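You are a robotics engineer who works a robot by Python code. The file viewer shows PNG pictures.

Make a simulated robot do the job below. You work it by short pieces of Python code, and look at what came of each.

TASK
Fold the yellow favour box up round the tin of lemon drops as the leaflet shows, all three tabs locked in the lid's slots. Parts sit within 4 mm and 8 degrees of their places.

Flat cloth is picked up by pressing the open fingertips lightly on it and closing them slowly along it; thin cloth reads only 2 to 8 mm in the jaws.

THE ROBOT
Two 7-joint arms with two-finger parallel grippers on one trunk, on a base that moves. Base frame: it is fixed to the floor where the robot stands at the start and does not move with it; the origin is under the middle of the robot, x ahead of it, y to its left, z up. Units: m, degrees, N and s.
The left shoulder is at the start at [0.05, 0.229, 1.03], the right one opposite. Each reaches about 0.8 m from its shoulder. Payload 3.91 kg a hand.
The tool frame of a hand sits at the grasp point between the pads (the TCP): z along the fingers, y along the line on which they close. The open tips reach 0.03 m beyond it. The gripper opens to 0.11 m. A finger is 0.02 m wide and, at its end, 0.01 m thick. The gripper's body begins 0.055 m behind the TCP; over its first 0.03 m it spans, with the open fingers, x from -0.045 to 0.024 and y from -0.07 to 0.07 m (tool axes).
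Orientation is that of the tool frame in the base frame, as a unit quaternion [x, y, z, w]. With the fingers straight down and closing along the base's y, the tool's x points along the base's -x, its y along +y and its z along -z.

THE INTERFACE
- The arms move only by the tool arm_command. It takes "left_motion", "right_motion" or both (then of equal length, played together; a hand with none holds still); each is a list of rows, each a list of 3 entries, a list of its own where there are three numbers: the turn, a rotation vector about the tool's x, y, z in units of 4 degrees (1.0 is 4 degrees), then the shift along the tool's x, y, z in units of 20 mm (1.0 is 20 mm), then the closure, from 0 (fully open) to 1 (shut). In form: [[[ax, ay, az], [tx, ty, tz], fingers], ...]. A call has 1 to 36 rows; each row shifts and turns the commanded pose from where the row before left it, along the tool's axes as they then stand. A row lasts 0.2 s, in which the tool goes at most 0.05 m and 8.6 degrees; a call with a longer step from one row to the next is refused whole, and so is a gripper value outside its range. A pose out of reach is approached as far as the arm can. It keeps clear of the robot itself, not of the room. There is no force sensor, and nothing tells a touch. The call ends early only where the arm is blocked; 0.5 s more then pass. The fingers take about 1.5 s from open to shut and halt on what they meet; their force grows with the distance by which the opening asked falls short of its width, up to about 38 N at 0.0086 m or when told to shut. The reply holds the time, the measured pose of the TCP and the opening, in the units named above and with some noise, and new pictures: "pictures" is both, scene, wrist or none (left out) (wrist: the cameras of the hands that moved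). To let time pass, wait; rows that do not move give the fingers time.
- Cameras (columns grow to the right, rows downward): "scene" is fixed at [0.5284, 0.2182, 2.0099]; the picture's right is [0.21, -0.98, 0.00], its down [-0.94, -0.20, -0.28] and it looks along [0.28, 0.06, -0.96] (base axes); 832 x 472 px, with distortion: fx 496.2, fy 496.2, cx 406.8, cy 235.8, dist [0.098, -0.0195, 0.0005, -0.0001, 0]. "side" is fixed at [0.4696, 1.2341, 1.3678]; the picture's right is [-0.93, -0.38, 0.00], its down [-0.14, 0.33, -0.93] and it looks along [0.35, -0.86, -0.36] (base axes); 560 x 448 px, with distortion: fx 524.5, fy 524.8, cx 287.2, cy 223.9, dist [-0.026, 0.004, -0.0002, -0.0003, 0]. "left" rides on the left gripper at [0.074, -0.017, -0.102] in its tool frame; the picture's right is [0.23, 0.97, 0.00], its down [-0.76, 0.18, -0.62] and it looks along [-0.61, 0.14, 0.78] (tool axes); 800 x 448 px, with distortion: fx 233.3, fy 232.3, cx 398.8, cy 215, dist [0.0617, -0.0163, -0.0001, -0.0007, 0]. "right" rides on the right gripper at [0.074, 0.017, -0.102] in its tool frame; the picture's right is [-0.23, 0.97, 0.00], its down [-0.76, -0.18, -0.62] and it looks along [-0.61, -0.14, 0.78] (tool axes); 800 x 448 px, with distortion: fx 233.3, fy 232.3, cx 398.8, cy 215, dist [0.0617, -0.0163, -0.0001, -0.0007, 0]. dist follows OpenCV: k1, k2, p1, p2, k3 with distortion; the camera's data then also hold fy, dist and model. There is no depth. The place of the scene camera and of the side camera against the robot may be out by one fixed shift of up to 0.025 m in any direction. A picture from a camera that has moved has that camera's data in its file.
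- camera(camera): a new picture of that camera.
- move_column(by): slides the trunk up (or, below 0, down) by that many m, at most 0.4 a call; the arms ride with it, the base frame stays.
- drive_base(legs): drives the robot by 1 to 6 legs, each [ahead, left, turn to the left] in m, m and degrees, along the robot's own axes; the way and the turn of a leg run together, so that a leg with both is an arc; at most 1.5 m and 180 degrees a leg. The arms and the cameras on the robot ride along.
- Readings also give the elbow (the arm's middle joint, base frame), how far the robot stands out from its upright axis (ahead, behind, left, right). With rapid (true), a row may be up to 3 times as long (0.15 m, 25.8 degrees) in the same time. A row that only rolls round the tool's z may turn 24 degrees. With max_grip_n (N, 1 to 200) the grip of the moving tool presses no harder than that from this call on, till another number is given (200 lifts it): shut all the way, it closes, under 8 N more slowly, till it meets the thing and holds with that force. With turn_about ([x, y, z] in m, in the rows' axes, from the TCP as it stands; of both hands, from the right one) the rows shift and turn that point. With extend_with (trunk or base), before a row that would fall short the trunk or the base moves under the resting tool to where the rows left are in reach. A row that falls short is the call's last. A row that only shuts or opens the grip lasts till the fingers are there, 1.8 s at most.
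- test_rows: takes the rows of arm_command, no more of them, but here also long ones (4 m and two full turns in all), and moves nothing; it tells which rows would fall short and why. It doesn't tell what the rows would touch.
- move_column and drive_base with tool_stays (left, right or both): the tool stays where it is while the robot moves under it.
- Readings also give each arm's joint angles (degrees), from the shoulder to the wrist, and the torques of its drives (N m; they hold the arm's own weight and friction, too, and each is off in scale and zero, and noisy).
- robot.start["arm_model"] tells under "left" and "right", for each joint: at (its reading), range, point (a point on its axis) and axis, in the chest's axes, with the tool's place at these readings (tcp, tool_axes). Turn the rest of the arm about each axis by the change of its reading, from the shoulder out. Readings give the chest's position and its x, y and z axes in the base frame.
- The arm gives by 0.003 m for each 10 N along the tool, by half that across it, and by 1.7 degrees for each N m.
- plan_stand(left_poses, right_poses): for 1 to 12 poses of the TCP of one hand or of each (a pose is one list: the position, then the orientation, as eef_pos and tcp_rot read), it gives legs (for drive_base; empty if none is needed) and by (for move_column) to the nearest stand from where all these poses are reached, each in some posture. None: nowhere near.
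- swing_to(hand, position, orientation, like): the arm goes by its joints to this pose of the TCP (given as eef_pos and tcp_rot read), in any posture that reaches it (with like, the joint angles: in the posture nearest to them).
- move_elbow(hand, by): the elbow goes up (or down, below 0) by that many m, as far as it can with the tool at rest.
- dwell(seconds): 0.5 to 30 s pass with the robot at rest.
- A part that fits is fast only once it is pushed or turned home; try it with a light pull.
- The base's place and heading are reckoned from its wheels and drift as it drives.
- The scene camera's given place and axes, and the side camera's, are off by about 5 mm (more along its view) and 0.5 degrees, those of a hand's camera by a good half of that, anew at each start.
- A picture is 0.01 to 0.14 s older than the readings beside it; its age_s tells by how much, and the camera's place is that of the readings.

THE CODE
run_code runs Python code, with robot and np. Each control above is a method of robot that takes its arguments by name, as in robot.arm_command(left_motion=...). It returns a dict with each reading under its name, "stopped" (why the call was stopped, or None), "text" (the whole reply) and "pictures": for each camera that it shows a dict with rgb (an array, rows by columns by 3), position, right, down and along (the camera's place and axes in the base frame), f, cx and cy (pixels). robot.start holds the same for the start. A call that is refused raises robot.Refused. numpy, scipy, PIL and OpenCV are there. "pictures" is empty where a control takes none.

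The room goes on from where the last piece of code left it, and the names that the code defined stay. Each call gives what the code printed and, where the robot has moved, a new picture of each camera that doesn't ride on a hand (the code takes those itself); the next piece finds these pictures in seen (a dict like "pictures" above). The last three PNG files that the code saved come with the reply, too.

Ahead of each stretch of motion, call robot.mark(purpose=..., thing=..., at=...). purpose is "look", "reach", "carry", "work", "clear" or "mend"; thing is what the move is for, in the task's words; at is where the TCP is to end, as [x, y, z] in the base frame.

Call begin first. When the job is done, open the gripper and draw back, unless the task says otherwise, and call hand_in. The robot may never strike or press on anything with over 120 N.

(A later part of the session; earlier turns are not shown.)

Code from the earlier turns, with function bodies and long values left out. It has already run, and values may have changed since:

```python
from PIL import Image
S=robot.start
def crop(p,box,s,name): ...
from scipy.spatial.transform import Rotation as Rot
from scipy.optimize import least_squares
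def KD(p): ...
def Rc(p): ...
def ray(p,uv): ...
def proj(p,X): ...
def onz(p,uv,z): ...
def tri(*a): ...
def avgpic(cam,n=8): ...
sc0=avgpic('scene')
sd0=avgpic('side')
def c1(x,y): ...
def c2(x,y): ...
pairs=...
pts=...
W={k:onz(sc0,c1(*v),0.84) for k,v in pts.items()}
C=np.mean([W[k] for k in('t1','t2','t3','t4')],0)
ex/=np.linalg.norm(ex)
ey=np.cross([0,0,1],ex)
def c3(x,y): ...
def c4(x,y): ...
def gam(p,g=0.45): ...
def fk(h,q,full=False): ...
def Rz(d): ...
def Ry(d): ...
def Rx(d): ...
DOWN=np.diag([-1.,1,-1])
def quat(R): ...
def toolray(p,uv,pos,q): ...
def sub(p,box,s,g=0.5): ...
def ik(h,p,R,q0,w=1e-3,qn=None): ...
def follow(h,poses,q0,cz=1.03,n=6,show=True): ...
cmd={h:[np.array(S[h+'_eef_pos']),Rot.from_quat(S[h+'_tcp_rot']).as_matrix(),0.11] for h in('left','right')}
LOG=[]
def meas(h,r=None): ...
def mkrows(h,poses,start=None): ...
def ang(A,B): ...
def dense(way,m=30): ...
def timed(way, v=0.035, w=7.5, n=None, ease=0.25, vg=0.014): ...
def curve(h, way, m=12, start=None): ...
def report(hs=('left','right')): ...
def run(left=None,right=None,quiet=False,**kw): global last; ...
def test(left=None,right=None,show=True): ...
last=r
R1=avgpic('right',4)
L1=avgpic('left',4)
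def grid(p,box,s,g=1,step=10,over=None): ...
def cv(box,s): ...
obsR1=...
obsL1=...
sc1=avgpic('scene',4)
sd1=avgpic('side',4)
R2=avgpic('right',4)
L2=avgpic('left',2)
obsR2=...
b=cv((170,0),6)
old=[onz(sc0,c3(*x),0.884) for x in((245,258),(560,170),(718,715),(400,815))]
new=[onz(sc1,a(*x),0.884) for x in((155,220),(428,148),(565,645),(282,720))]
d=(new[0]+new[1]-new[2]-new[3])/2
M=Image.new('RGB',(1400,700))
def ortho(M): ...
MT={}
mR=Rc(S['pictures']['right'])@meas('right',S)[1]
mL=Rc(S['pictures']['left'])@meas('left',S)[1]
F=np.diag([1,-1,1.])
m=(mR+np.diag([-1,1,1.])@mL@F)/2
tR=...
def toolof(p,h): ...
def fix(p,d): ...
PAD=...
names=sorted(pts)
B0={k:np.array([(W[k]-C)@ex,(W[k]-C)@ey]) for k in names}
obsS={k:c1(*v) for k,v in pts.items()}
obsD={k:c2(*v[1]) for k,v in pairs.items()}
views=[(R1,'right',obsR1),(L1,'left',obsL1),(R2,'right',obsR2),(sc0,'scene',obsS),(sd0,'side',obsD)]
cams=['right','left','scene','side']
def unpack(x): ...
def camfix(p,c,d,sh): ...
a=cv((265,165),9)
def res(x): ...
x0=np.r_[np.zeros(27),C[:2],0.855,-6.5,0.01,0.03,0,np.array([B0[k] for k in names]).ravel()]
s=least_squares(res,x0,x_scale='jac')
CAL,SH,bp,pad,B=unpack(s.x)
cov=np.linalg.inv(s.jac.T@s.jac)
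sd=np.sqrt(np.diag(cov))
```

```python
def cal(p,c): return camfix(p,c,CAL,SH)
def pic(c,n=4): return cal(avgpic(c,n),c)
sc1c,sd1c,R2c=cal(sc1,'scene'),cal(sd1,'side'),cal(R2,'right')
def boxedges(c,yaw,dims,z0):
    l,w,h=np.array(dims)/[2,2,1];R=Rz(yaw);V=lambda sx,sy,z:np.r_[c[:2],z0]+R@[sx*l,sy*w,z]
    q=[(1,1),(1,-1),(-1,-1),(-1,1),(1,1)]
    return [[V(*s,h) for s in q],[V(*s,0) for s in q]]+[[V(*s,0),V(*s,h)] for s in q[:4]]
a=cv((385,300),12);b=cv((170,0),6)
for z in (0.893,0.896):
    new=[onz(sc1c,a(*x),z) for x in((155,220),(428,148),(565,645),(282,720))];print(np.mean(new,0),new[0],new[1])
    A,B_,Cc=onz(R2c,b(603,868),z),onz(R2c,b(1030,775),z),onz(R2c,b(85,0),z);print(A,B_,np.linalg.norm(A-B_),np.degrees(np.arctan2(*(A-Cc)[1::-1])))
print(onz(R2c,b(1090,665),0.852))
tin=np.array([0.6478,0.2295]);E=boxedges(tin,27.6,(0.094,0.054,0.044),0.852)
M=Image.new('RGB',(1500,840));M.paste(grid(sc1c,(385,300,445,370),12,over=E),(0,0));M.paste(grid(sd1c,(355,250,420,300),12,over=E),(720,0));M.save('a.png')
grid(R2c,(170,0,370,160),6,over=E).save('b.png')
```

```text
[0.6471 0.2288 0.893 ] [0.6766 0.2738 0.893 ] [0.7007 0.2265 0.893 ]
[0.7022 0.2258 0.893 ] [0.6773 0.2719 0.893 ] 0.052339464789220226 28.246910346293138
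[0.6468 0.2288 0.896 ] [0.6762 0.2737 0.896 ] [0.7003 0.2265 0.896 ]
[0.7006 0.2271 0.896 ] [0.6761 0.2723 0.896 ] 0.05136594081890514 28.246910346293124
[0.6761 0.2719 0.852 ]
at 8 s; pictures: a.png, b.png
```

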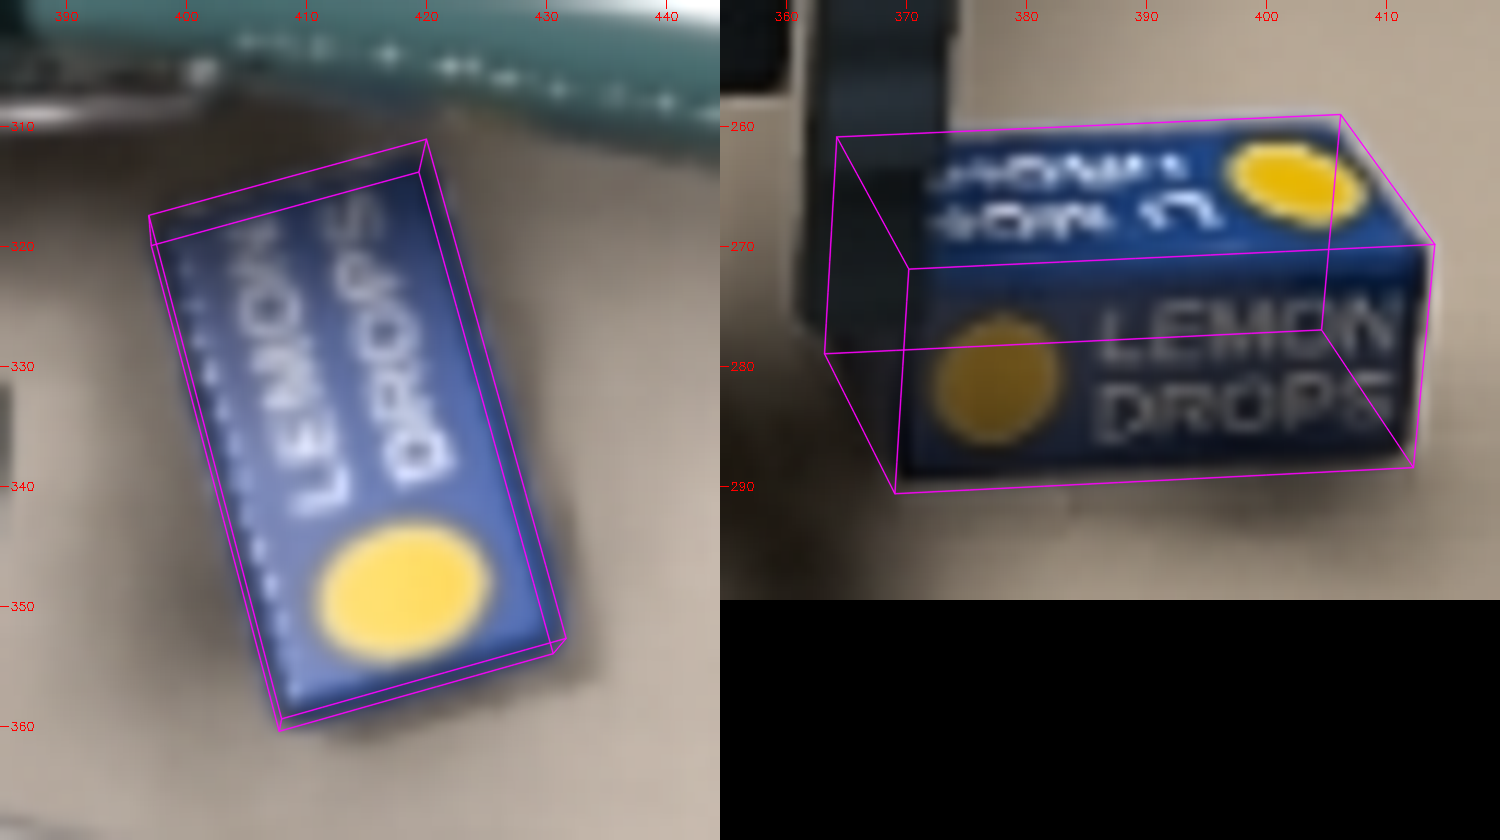

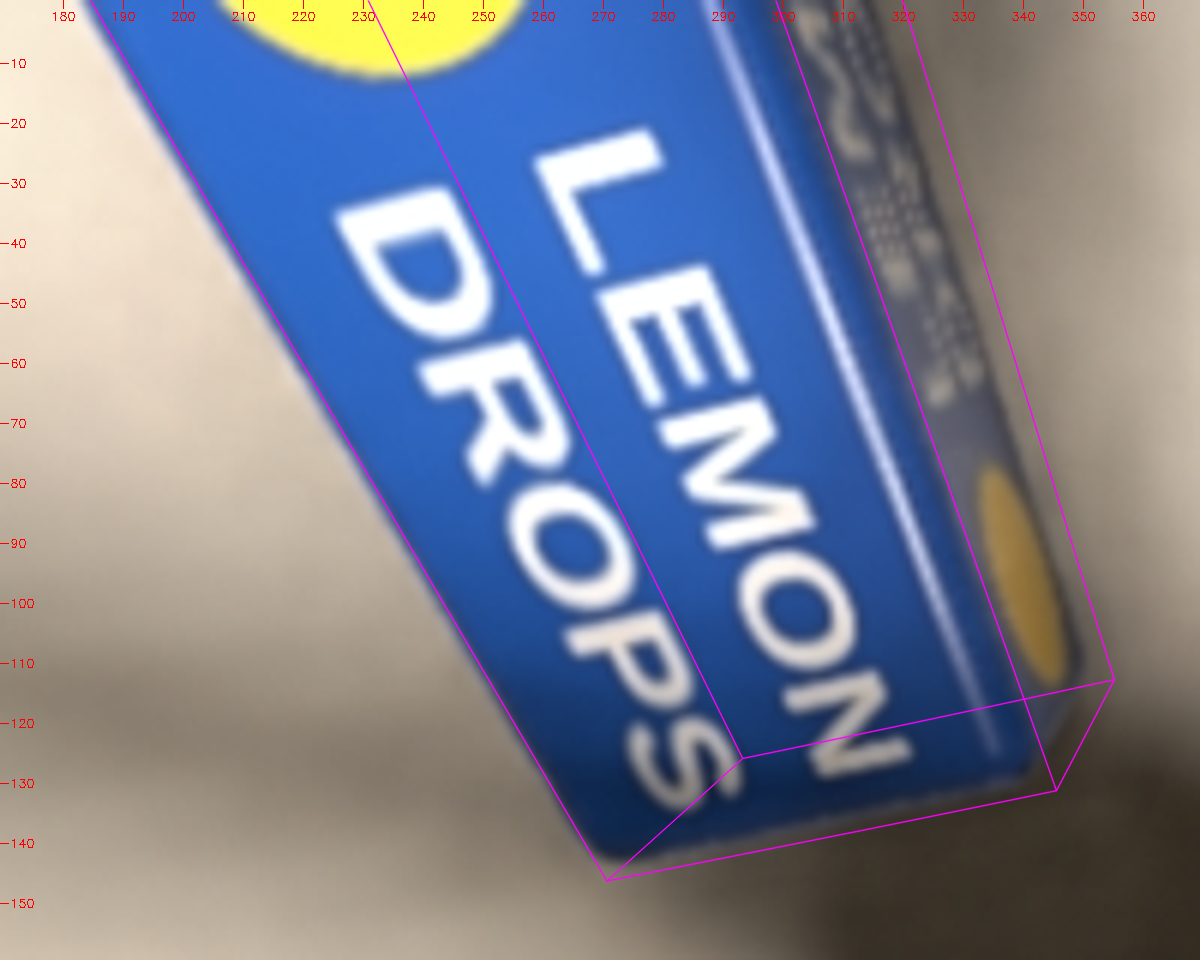

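```python
tin=np.array([0.648,0.2285]);Rt=Rz(27.6)@DOWN
P=timed(curve('right',[([*(tin+[0.004,0.008]),0.948],Rt,0.08),([*tin,0.925],Rt,0.08),([*tin,0.887],Rt,0.072)]),v=0.03)
test(right=P)
robot.mark(purpose="reach",thing="tin of lemon drops",at=[*tin,0.887])
run(right=P)
R3r=avgpic('right',4);R3=cal(R3r,'right')
E=boxedges(tin,27.6,(0.0925,0.053,0.043),0.852)
grid(R3,(200,0,600,300),4,step=20,over=E).save('a.png')
```

```text
every row is in reach
t 9.4 rows 7 chest [0.386, 0.2956, 1.0295]
right p [0.6491 0.2308 0.8837] dev mm [ 1.1  2.3 -3.3] deg [-0.2 -0.2  0.2] grip 0.0723 
   q [116.4, 21.1, -102.8, 130.0, -72.3, 72.8, -110.3] tq [9.58, 0.34, 4.21, -0.31, 0.07, -0.14, 0.07] elb [0.6682, -0.0562, 1.1565]
at 9 s; pictures: scene, side, a.png
```

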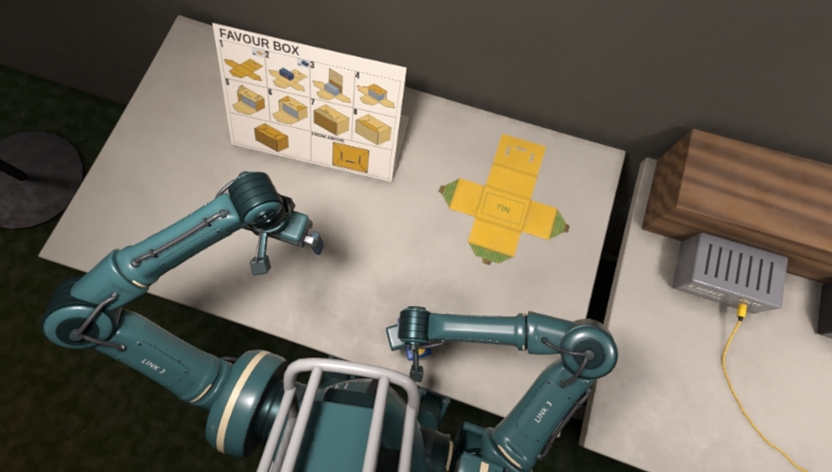

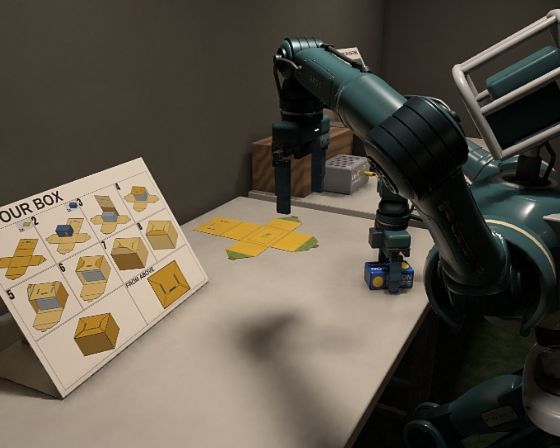

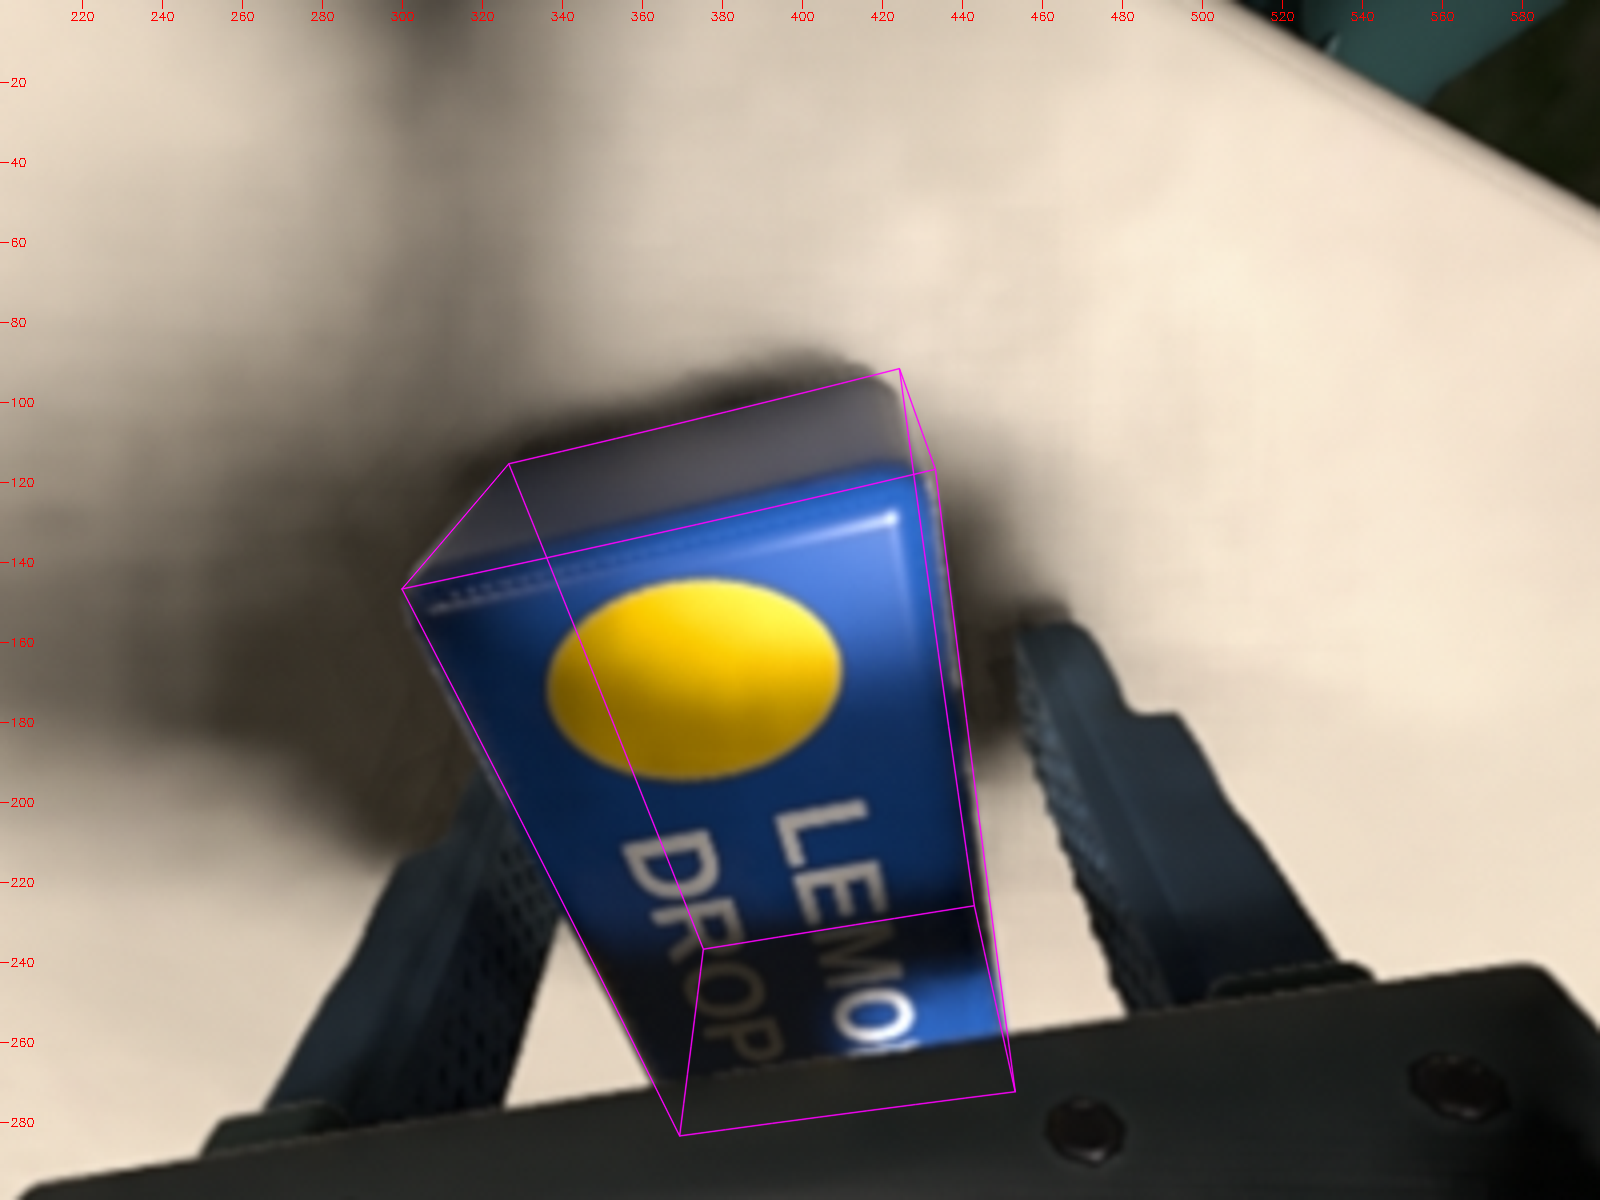

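```python
def now(h,n=3):
    ps=[toolof(robot.camera(camera=h)['pictures'][h],h) for i in range(n)]
    return np.mean([p[0] for p in ps],0),ortho(np.mean([p[1] for p in ps],0))
print(toolof(R3r,'right')[0],now('right')[0],toolof(R2,'right')[0])
p,R,g=cmd['right']
run(right=[(p,R,0.062),(p,R,0.054),(p,R,0.045),(p,R,0.04)],max_grip_n=15)
print(now('right')[0])
```

```text
[0.6481 0.2297 0.8837] [0.6481 0.2297 0.8837] [0.6899 0.314  0.9528]
t 11.3 rows 4 chest [0.3859, 0.2957, 1.0295]
right p [0.6498 0.2292 0.8843] dev mm [ 1.8  0.7 -2.7] deg [0.1 0.  0.3] grip 0.0561 
   q [116.3, 21.4, -102.7, 130.1, -72.3, 72.7, -110.4] tq [9.93, 0.25, 4.29, -0.25, 0.18, 0.0, 0.0] elb [0.6686, -0.0562, 1.1584]
[0.6496 0.2298 0.8843]
at 11 s; pictures: scene, side
```

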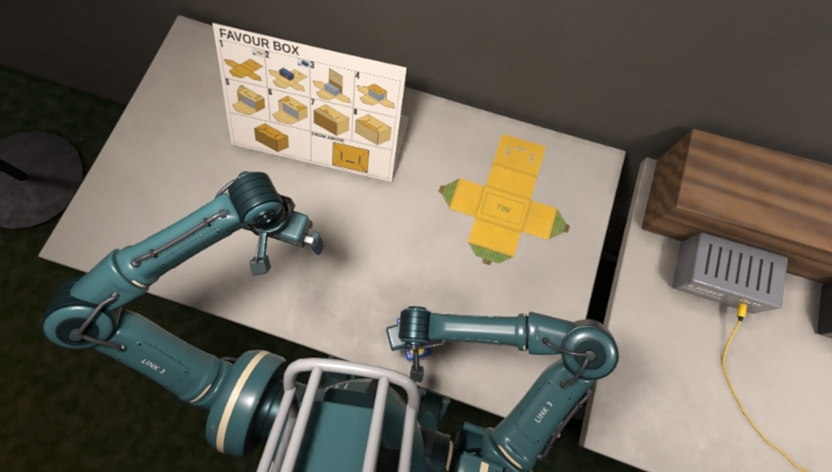

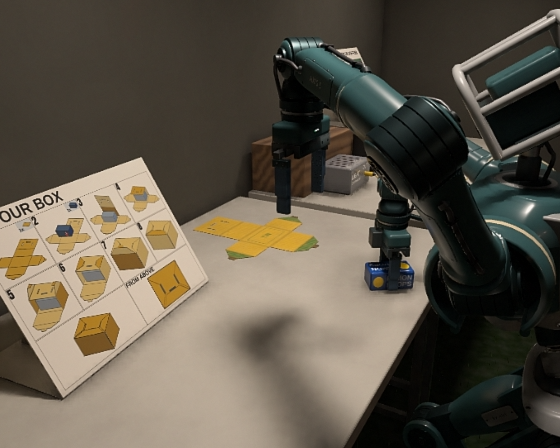

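```python
R4r=avgpic('right',4);R4=cal(R4r,'right')
def padover(h,pr,w):
    tp,tR_=toolof(pr,h);return [[tp+tR_@[sx*0.0098,sy*(w/2+0.0006),z] for sx,z in((1,-0.03),(1,0.0274),(-1,0.0274),(-1,-0.03))] for sy in(1,-1)]
grid(R4,(260,80,520,290),6,g=0.7,step=20,over=padover('right',R4r,0.0561)).save('a.png')
print(last['text'])
```

```text
t: 11.3
left_eef_pos: [0.7504, 0.4982, 1.1397]
left_tcp_rot: [0.051, 0.999, 0.0, 0.0]
left_grip_width: 0.1098
left_joint angles: [-13.5, 137.9, 47.7, 100.9, 141.5, -100.4, 42.7]
left_joint torques: [6.18, 4.89, 4.04, -4.17, 0.01, -0.02, -0.04]
left_elbow: [0.5457, 0.706, 1.26]
right_eef_pos: [0.6498, 0.2292, 0.8843]
right_tcp_rot: [-0.241, 0.971, 0.001, 0.0]
right_grip_width: 0.0561
right_joint angles: [116.3, 21.4, -102.7, 130.1, -72.3, 72.7, -110.4]
right_joint torques: [9.93, 0.25, 4.29, -0.25, 0.18, 0.0, 0.0]
right_elbow: [0.6686, -0.0562, 1.1584]
right joints allow a turn about the tool's z of: [340.0, -60.0]
trunk travel left (down, up): [-0.25, 0.253]
robot x, y, heading: [0.3839, 0.296, -5.7]
stands out: [0.391, 0.295, 0.5, 0.387]
chest position: [0.3859, 0.2957, 1.0295]
chest axes: [[0.9948, -0.1022, 0.0], [0.1022, 0.9948, -0.0001], [0.0, 0.0001, 1.0]]
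at 11 s; pictures: a.png
```

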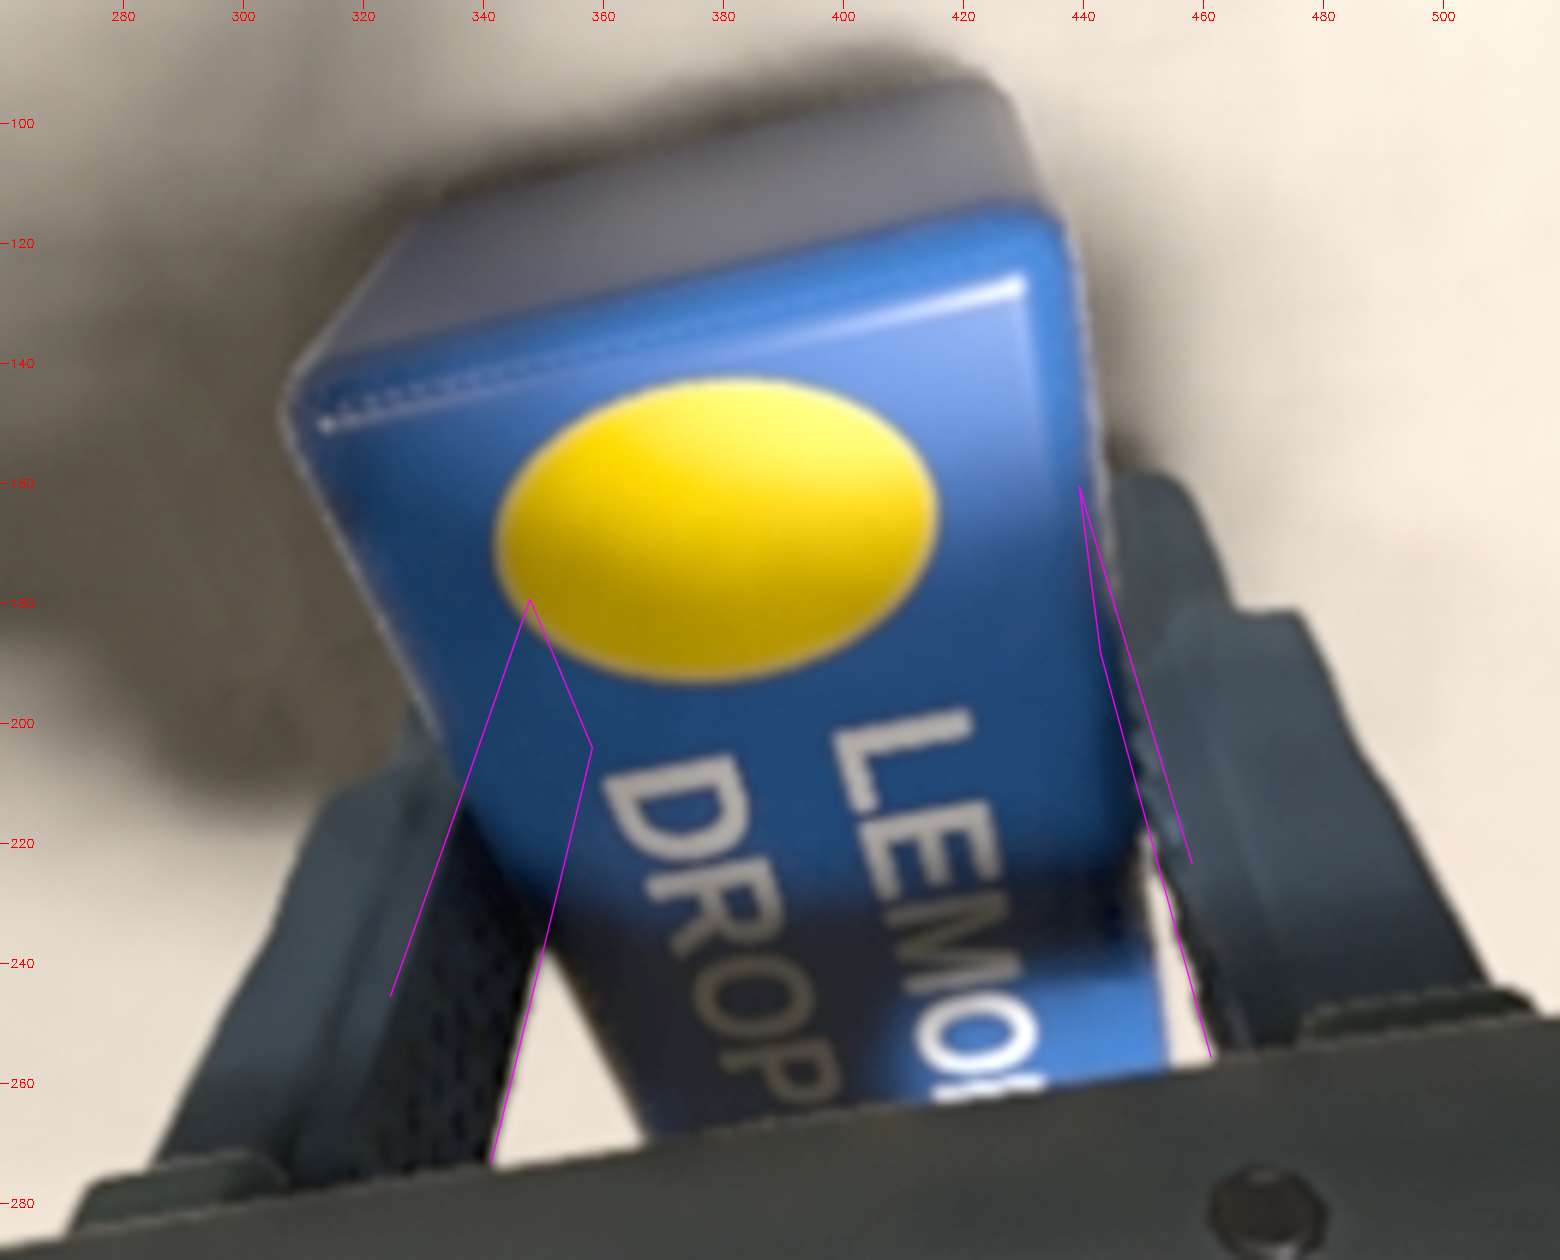

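```python
print(toolof(L1,'left')[0],toolof(L2,'left')[0],now('left')[0],[l['left_eef_pos'] for l in LOG],[l['chest position'] for l in LOG])
BP=bp.copy();yawP=BP[3]-90
z0=cmd['right'][0][2]
P=timed(curve('right',[([0.66,0.222,z0+0.04],Rz(24)@DOWN,0.04),([0.83,0.15,z0+0.07],Rz(-38)@DOWN,0.04),([BP[0]-0.005,BP[1]+0.002,z0+0.04],Rz(yawP+3)@DOWN,0.04),([BP[0],BP[1],z0+0.018],Rz(yawP)@DOWN,0.04)]),v=0.04,w=8)
test(right=P)
robot.mark(purpose="carry",thing="tin of lemon drops",at=[BP[0],BP[1],0.886])
run(right=P)
R5r=avgpic('right',4);R5=cal(R5r,'right');print(toolof(R5r,'right')[0])
Bm={k:B[i] for i,k in enumerate(names)}
def blankover(bp):
    X=lambda k:bp[:3]+Rz(bp[3])@np.r_[Bm[k],0]
    return [[X(k) for k in 'lidL lidR lhR bBR RwB RfB RtB RtF RfF RwF bFR FwR FfR FtbR FtR FtL FtbL FfL FwL bFL LwF LfF LtF LtB LfB LwB bBL lhL lidL'.split()],[X(k) for k in('t1','t2','t3','t4','t1')]]
grid(R5,(100,0,700,300),2.8,step=20,over=blankover(BP)).save('a.png')
```

```text
[0.7492 0.4953 1.1419] [0.7496 0.4953 1.142 ] [0.7496 0.4954 1.1419] [[0.7513, 0.4974, 1.1418], [0.7505, 0.4982, 1.1397], [0.7504, 0.4982, 1.1397]] [[0.3856, 0.2966, 1.0313], [0.386, 0.2956, 1.0295], [0.3859, 0.2957, 1.0295]]
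every row is in reach
t 15.9 rows 19 chest [0.3861, 0.2956, 1.0292]
right p [1.0029 0.0798 0.9057] dev mm [-0.5  2.   0.7] deg [0.1 0.1 0.3] grip 0.0561 
   q [104.3, 7.3, -118.1, 33.8, -60.5, 88.0, -67.3] tq [19.12, 0.48, 3.06, -1.88, 0.09, -0.05, 0.03] elb [0.7093, 0.0108, 1.0952]
[1.0031 0.0795 0.9049]
at 16 s; pictures: scene, side, a.png
```

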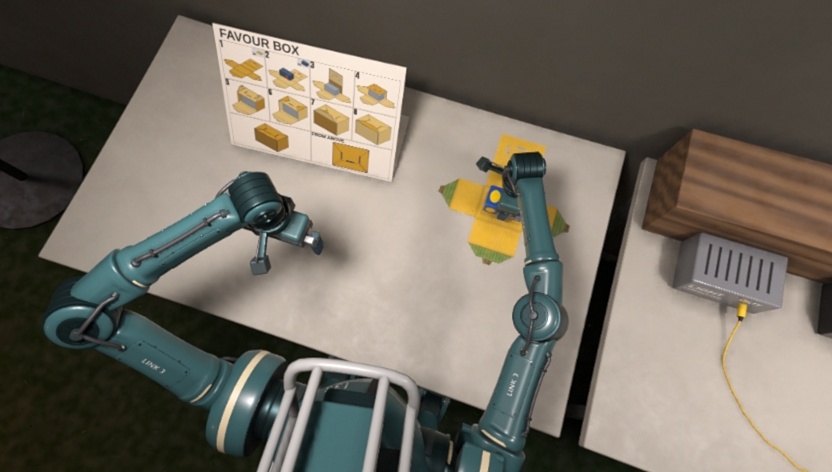

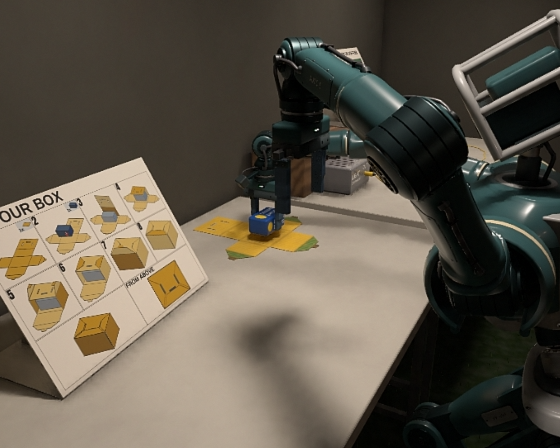

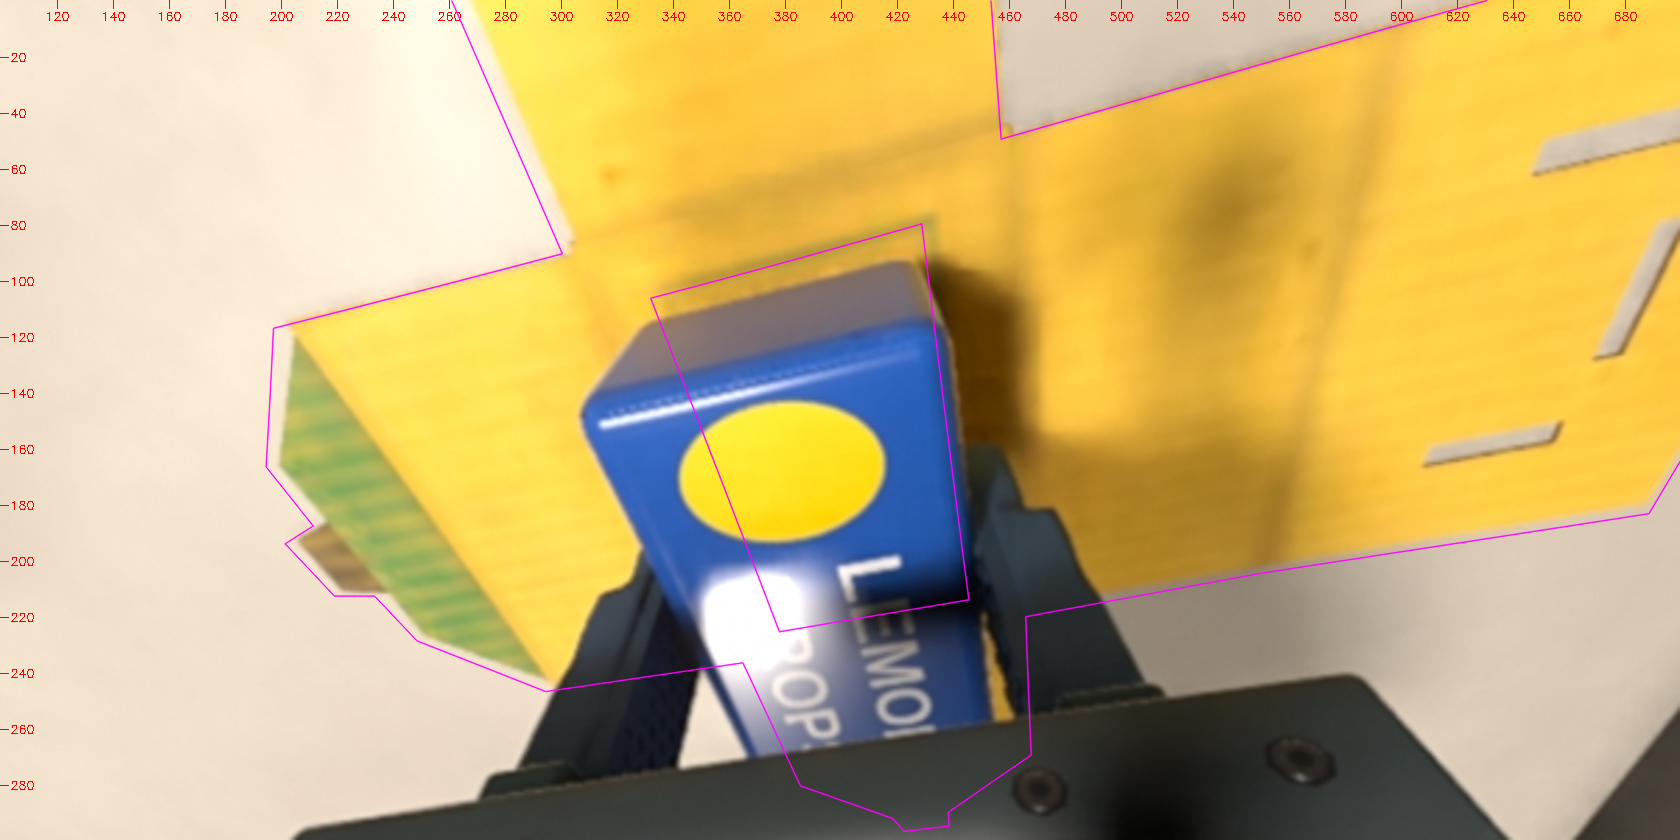

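```python
grid(R5,(560,0,800,210),6).save('a.png')
grid(R5,(180,60,350,260),6).save('b.png')
grid(R5,(260,0,480,130),7).save('c.png')
```

```text
at 16 s; pictures: a.png, b.png, c.png
```

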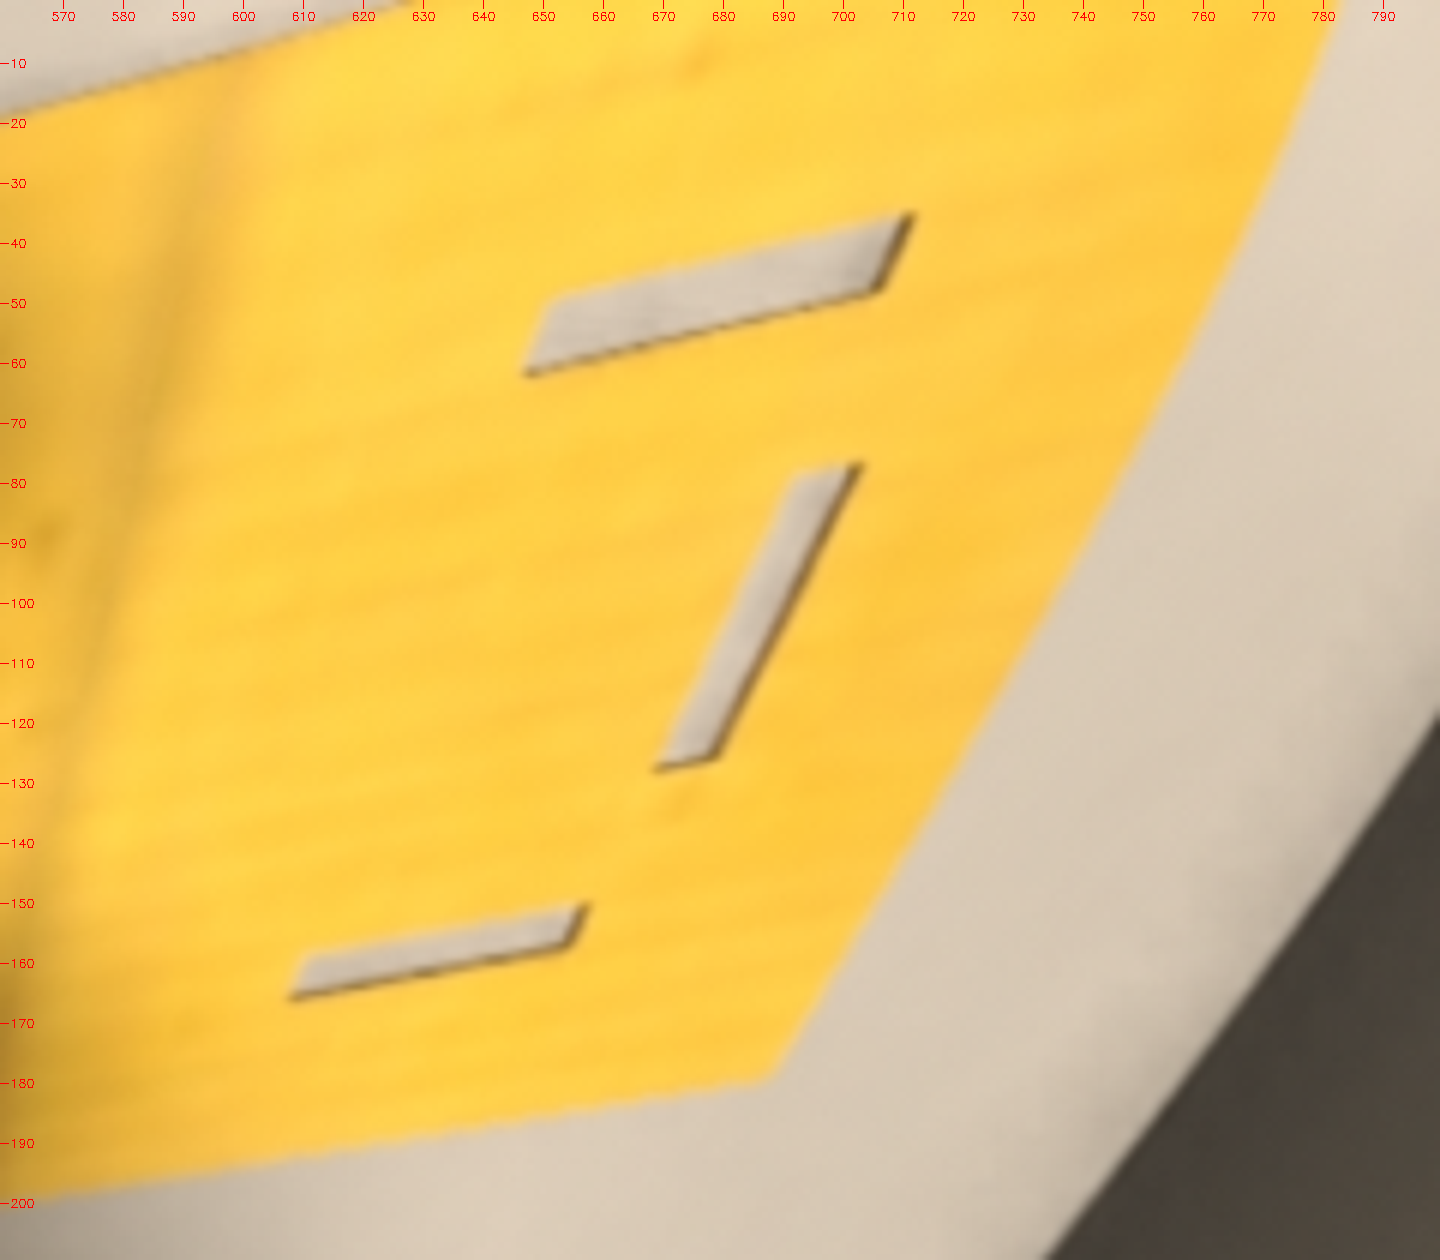

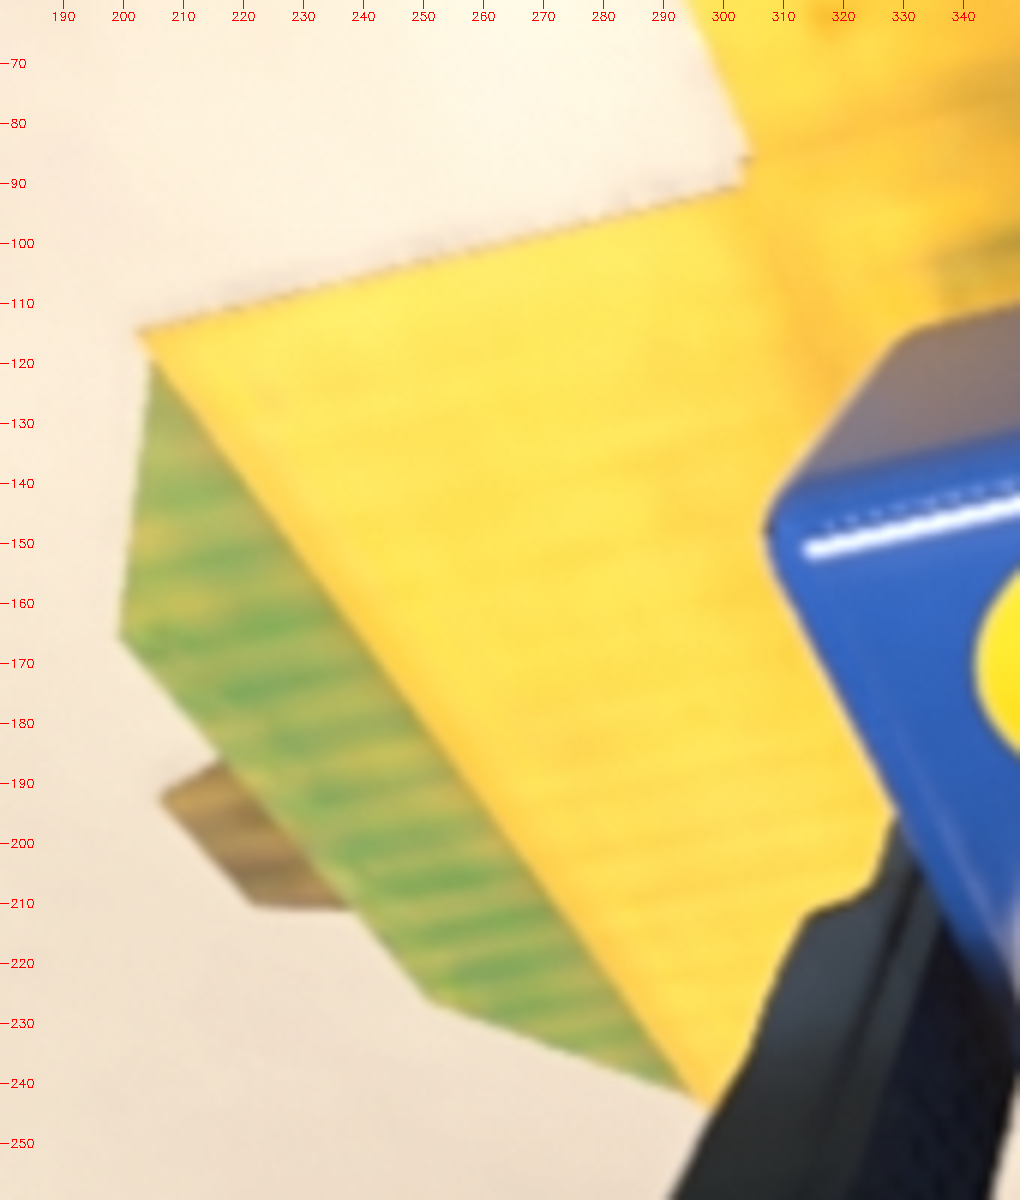

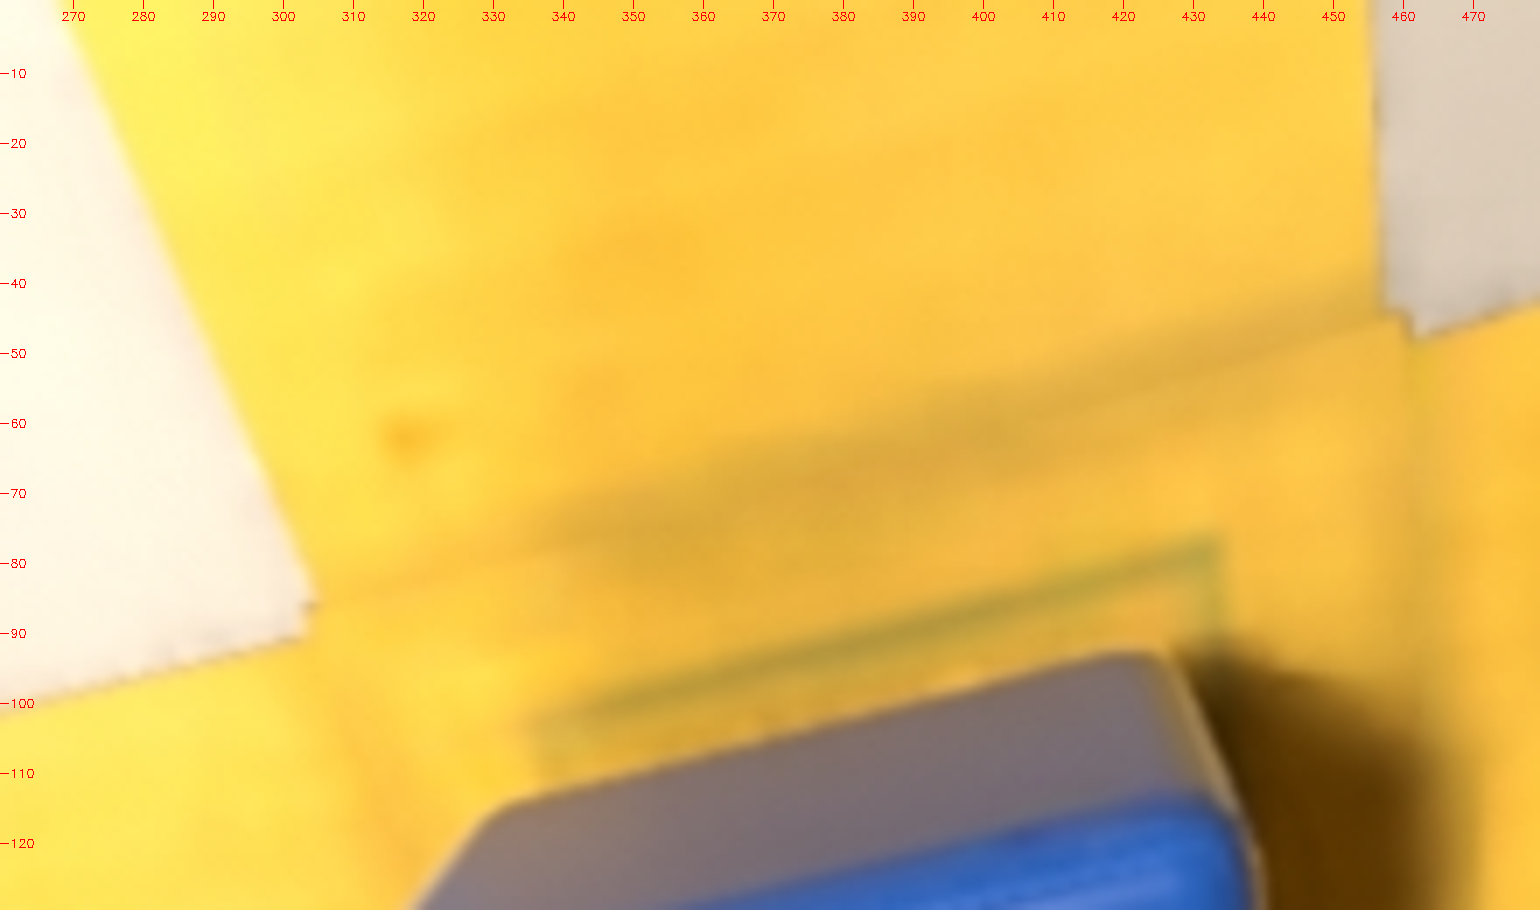

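```python
TP=dict(a=45,b=61,bw=59,aw=43.3,xl=110,xe=199.5,xf=111.8,fr=56,xff=138.5,ft=30,tr=12,xt=150.3,tt=9,yw=127,yf=155.5,yt=166,sx0=141,sx1=171,sy0=29,sy1=34,fx0=169,fx1=174,fy=15,px=29.5,py=49.3)
def templ(t):
    g=type('o',(),t);D={}
    for s,n in((1,'L'),(-1,'R')):
        D.update({'lid'+n:(g.xe,s*g.bw),'lh'+n:(g.xl,s*g.bw),'bB'+n:(g.a,s*g.bw),'bF'+n:(-g.a,s*g.bw),'cB'+n:(g.a,s*g.b),'cF'+n:(-g.a,s*g.b),'nB'+n:(g.aw,s*g.b),'nF'+n:(-g.aw,s*g.b),
         'Fw'+n:(-g.xf,s*g.bw),'Fr'+n:(-g.xf,s*g.fr),'Ff'+n:(-g.xff,s*g.ft),'Ftb'+n:(-g.xff,s*g.tr),'Ft'+n:(-g.xt,s*g.tt),
         n+'wB':(g.aw,s*g.yw),n+'wF':(-g.aw,s*g.yw),n+'fB':(g.tr,s*g.yf),n+'fF':(-g.tr,s*g.yf),n+'tB':(g.tt,s*g.yt),n+'tF':(-g.tt,s*g.yt),
         'so0'+n:(g.sx0,s*g.sy1),'so1'+n:(g.sx1,s*g.sy1),'si0'+n:(g.sx0,s*g.sy0),'si1'+n:(g.sx1,s*g.sy0),'f0'+n:(g.fx0,s*g.fy),'f1'+n:(g.fx1,s*g.fy)})
    D.update(t1=(g.px,g.py),t2=(g.px,-g.py),t3=(-g.px,-g.py),t4=(-g.px,g.py))
    return {k:np.array(v)/1000 for k,v in D.items()}
a=cv((560,0),6);b=cv((180,60),6);c=cv((260,0),7)
obsR5={'lidR':a(772,1080),'so0L':a(548,300),'so1L':a(918,210),'si1L':a(883,293),'si0L':a(521,378),'f0L':a(793,476),'f1L':a(866,460),'f1R':a(720,760),'f0R':a(652,774),'si0R':a(305,956),'si1R':a(592,901),'so1R':a(572,948),'so0R':a(286,1002),
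 'FwL':b(134,331),'FrL':b(152,357),'FfL':b(118,636),'FtbL':b(226,761),'FtL':b(157,797),'FtR':b(253,907),'FtbR':b(358,912),'FfR':b(430,1001),'FrR':b(700,1098),
 'cFL':c(301,604),'bFL':c(304,637),'nFL':c(320,600),'cBL':c(1409,311),'nBL':c(1384,316),'bBL':c(1414,341),'t1':c(1218,542),'t4':c(532,722)}
views=[(R1,'right',obsR1),(L1,'left',obsL1),(R2,'right',obsR2),(R5r,'right',obsR5),(sc0,'scene',{k:v for k,v in obsS.items() if k[0]!='s'}),(sd0,'side',obsD)]
tk=list(TP);aS=cv((265,165),9)
def res(x):
    d={c:x[6*i:6*i+6] for i,c in enumerate(cams)};sh,bp,pad=x[24:27],x[27:31],x[31:34];T=templ(dict(zip(tk,x[34:])));r=[]
    for c in cams: s=(0.003,0.3) if c in('right','left') else (0.006,0.5); r+=list(d[c][:3]/s[0])+list(d[c][3:]/np.radians(s[1]))
    r+=list(sh/0.02)+[(pad[0]-0.01)/0.001,(pad[1]-0.03)/0.004,pad[2]/0.001]
    Rb=Rz(bp[3])
    for p,c,o in views:
        ks=list(o);r+=list(((proj(camfix(p,c,d,sh),[bp[:3]+Rb@np.r_[T[k],0] for k in ks])-[o[k] for k in ks])/0.5).ravel())
    for p,h,w,o in PAD:
        tp,tR_=toolof(p,h);ks=list(o);r+=list(((proj(fix(p,d[h]),[tp+tR_@[k[0]*pad[0],k[1]*(w/2+pad[2]),pad[1]] for k in ks])-[o[k] for k in ks])/0.4).ravel())
    tp,tR_=toolof(R2,'right');r+=list(((proj(camfix(sd1,'side',d,sh),[tp+tR_@[s*pad[0],-0.0398,pad[1]] for s in(-1,1)])-[aS(773,836),aS(858,836)])/0.7).ravel())
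    return np.array(r)
s=least_squares(res,np.r_[s.x[:34],list(TP.values())],x_scale='jac');x=s.x;sd=np.sqrt(np.diag(np.linalg.inv(s.jac.T@s.jac)))
CAL={c:x[6*i:6*i+6] for i,c in enumerate(cams)};SH,BP,pad=x[24:27],x[27:31].copy(),x[31:34];TP=dict(zip(tk,x[34:]));Bm=templ(TP)
print('chi2',2*s.cost,len(s.fun)-len(x))
for c in cams: print(c,CAL[c][:3]*1000,np.degrees(CAL[c][3:]))
print('shift',SH,'blank',BP,sd[27:31],'pad',pad,sd[31:34]);print({k:round(v,1) for k,v in TP.items()})
R5=cal(R5r,'right');X=onz(R5,cv((560,0),6)(235,52),BP[2]);print(Rz(-BP[3])@(X-BP[:3]))
tp,tR_=toolof(R5r,'right');print('tcp in blank',Rz(-BP[3])@(tp-BP[:3]),np.degrees(Rot.from_matrix(tR_@(Rz(BP[3]-90)@DOWN).T).as_rotvec()))
R4=cal(R4r,'right');tp4,tR4=toolof(R4r,'right');print(tp4)
E=boxedges(tp4[:2],27.9,(0.0955,0.0555,0.044),BP[2]-0.001)
grid(R4,(260,80,520,290),6,g=0.7,step=20,over=E).save('a.png')
sc2=pic('scene');sd2=pic('side')
E=boxedges(tp[:2],BP[3]+90,(0.0955,0.0555,0.044),BP[2]-0.001+tp[2]-tp4[2])
M=Image.new('RGB',(1600,800));M.paste(grid(sc2,(470,170,540,240),11,over=E),(0,0));M.paste(grid(sd2,(230,190,300,260),11,over=E),(800,0));M.save('b.png')
```

```text
chi2 140.1977804717323 237
right [ 1.5288 -1.249   0.2363] [ 0.1376  0.0545 -0.23  ]
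left [1.4004 2.8149 3.6748] [-0.0943  0.4833  0.235 ]
scene [ 3.7178 -3.7799  6.588 ] [ 0.3427  0.2679 -0.2164]
side [ 4.2665 -4.0876 -7.4435] [-0.2324 -0.0025  0.1381]
shift [0.0016 0.0108 0.014 ] blank [ 1.006   0.0778  0.8508 -6.3951] [0.0002 0.0003 0.0019 0.0729] pad [0.0097 0.0266 0.0002] [0.0001 0.0019 0.0002]
{'a': np.float64(45.4), 'b': np.float64(60.7), 'bw': np.float64(58.7), 'aw': np.float64(43.5), 'xl': np.float64(110.2), 'xe': np.float64(199.4), 'xf': np.float64(112.2), 'fr': np.float64(56.2), 'xff': np.float64(138.8), 'ft': np.float64(29.7), 'tr': np.float64(12.3), 'xt': np.float64(151.0), 'tt': np.float64(9.1), 'yw': np.float64(127.3), 'yf': np.float64(156.0), 'yt': np.float64(166.1), 'sx0': np.float64(141.5), 'sx1': np.float64(169.4), 'sy0': np.float64(28.6), 'sy1': np.float64(34.5), 'fx0': np.float64(169.0), 'fx1': np.float64(175.0), 'fy': np.float64(14.0), 'px': np.float64(29.7), 'py': np.float64(49.2)}
[0.1104 0.0587 0.    ]
tcp in blank [-0.0031  0.0014  0.054 ] [-0.0049  0.0153  0.1583]
[0.6496 0.2298 0.8843]
at 16 s; pictures: a.png, b.png
```

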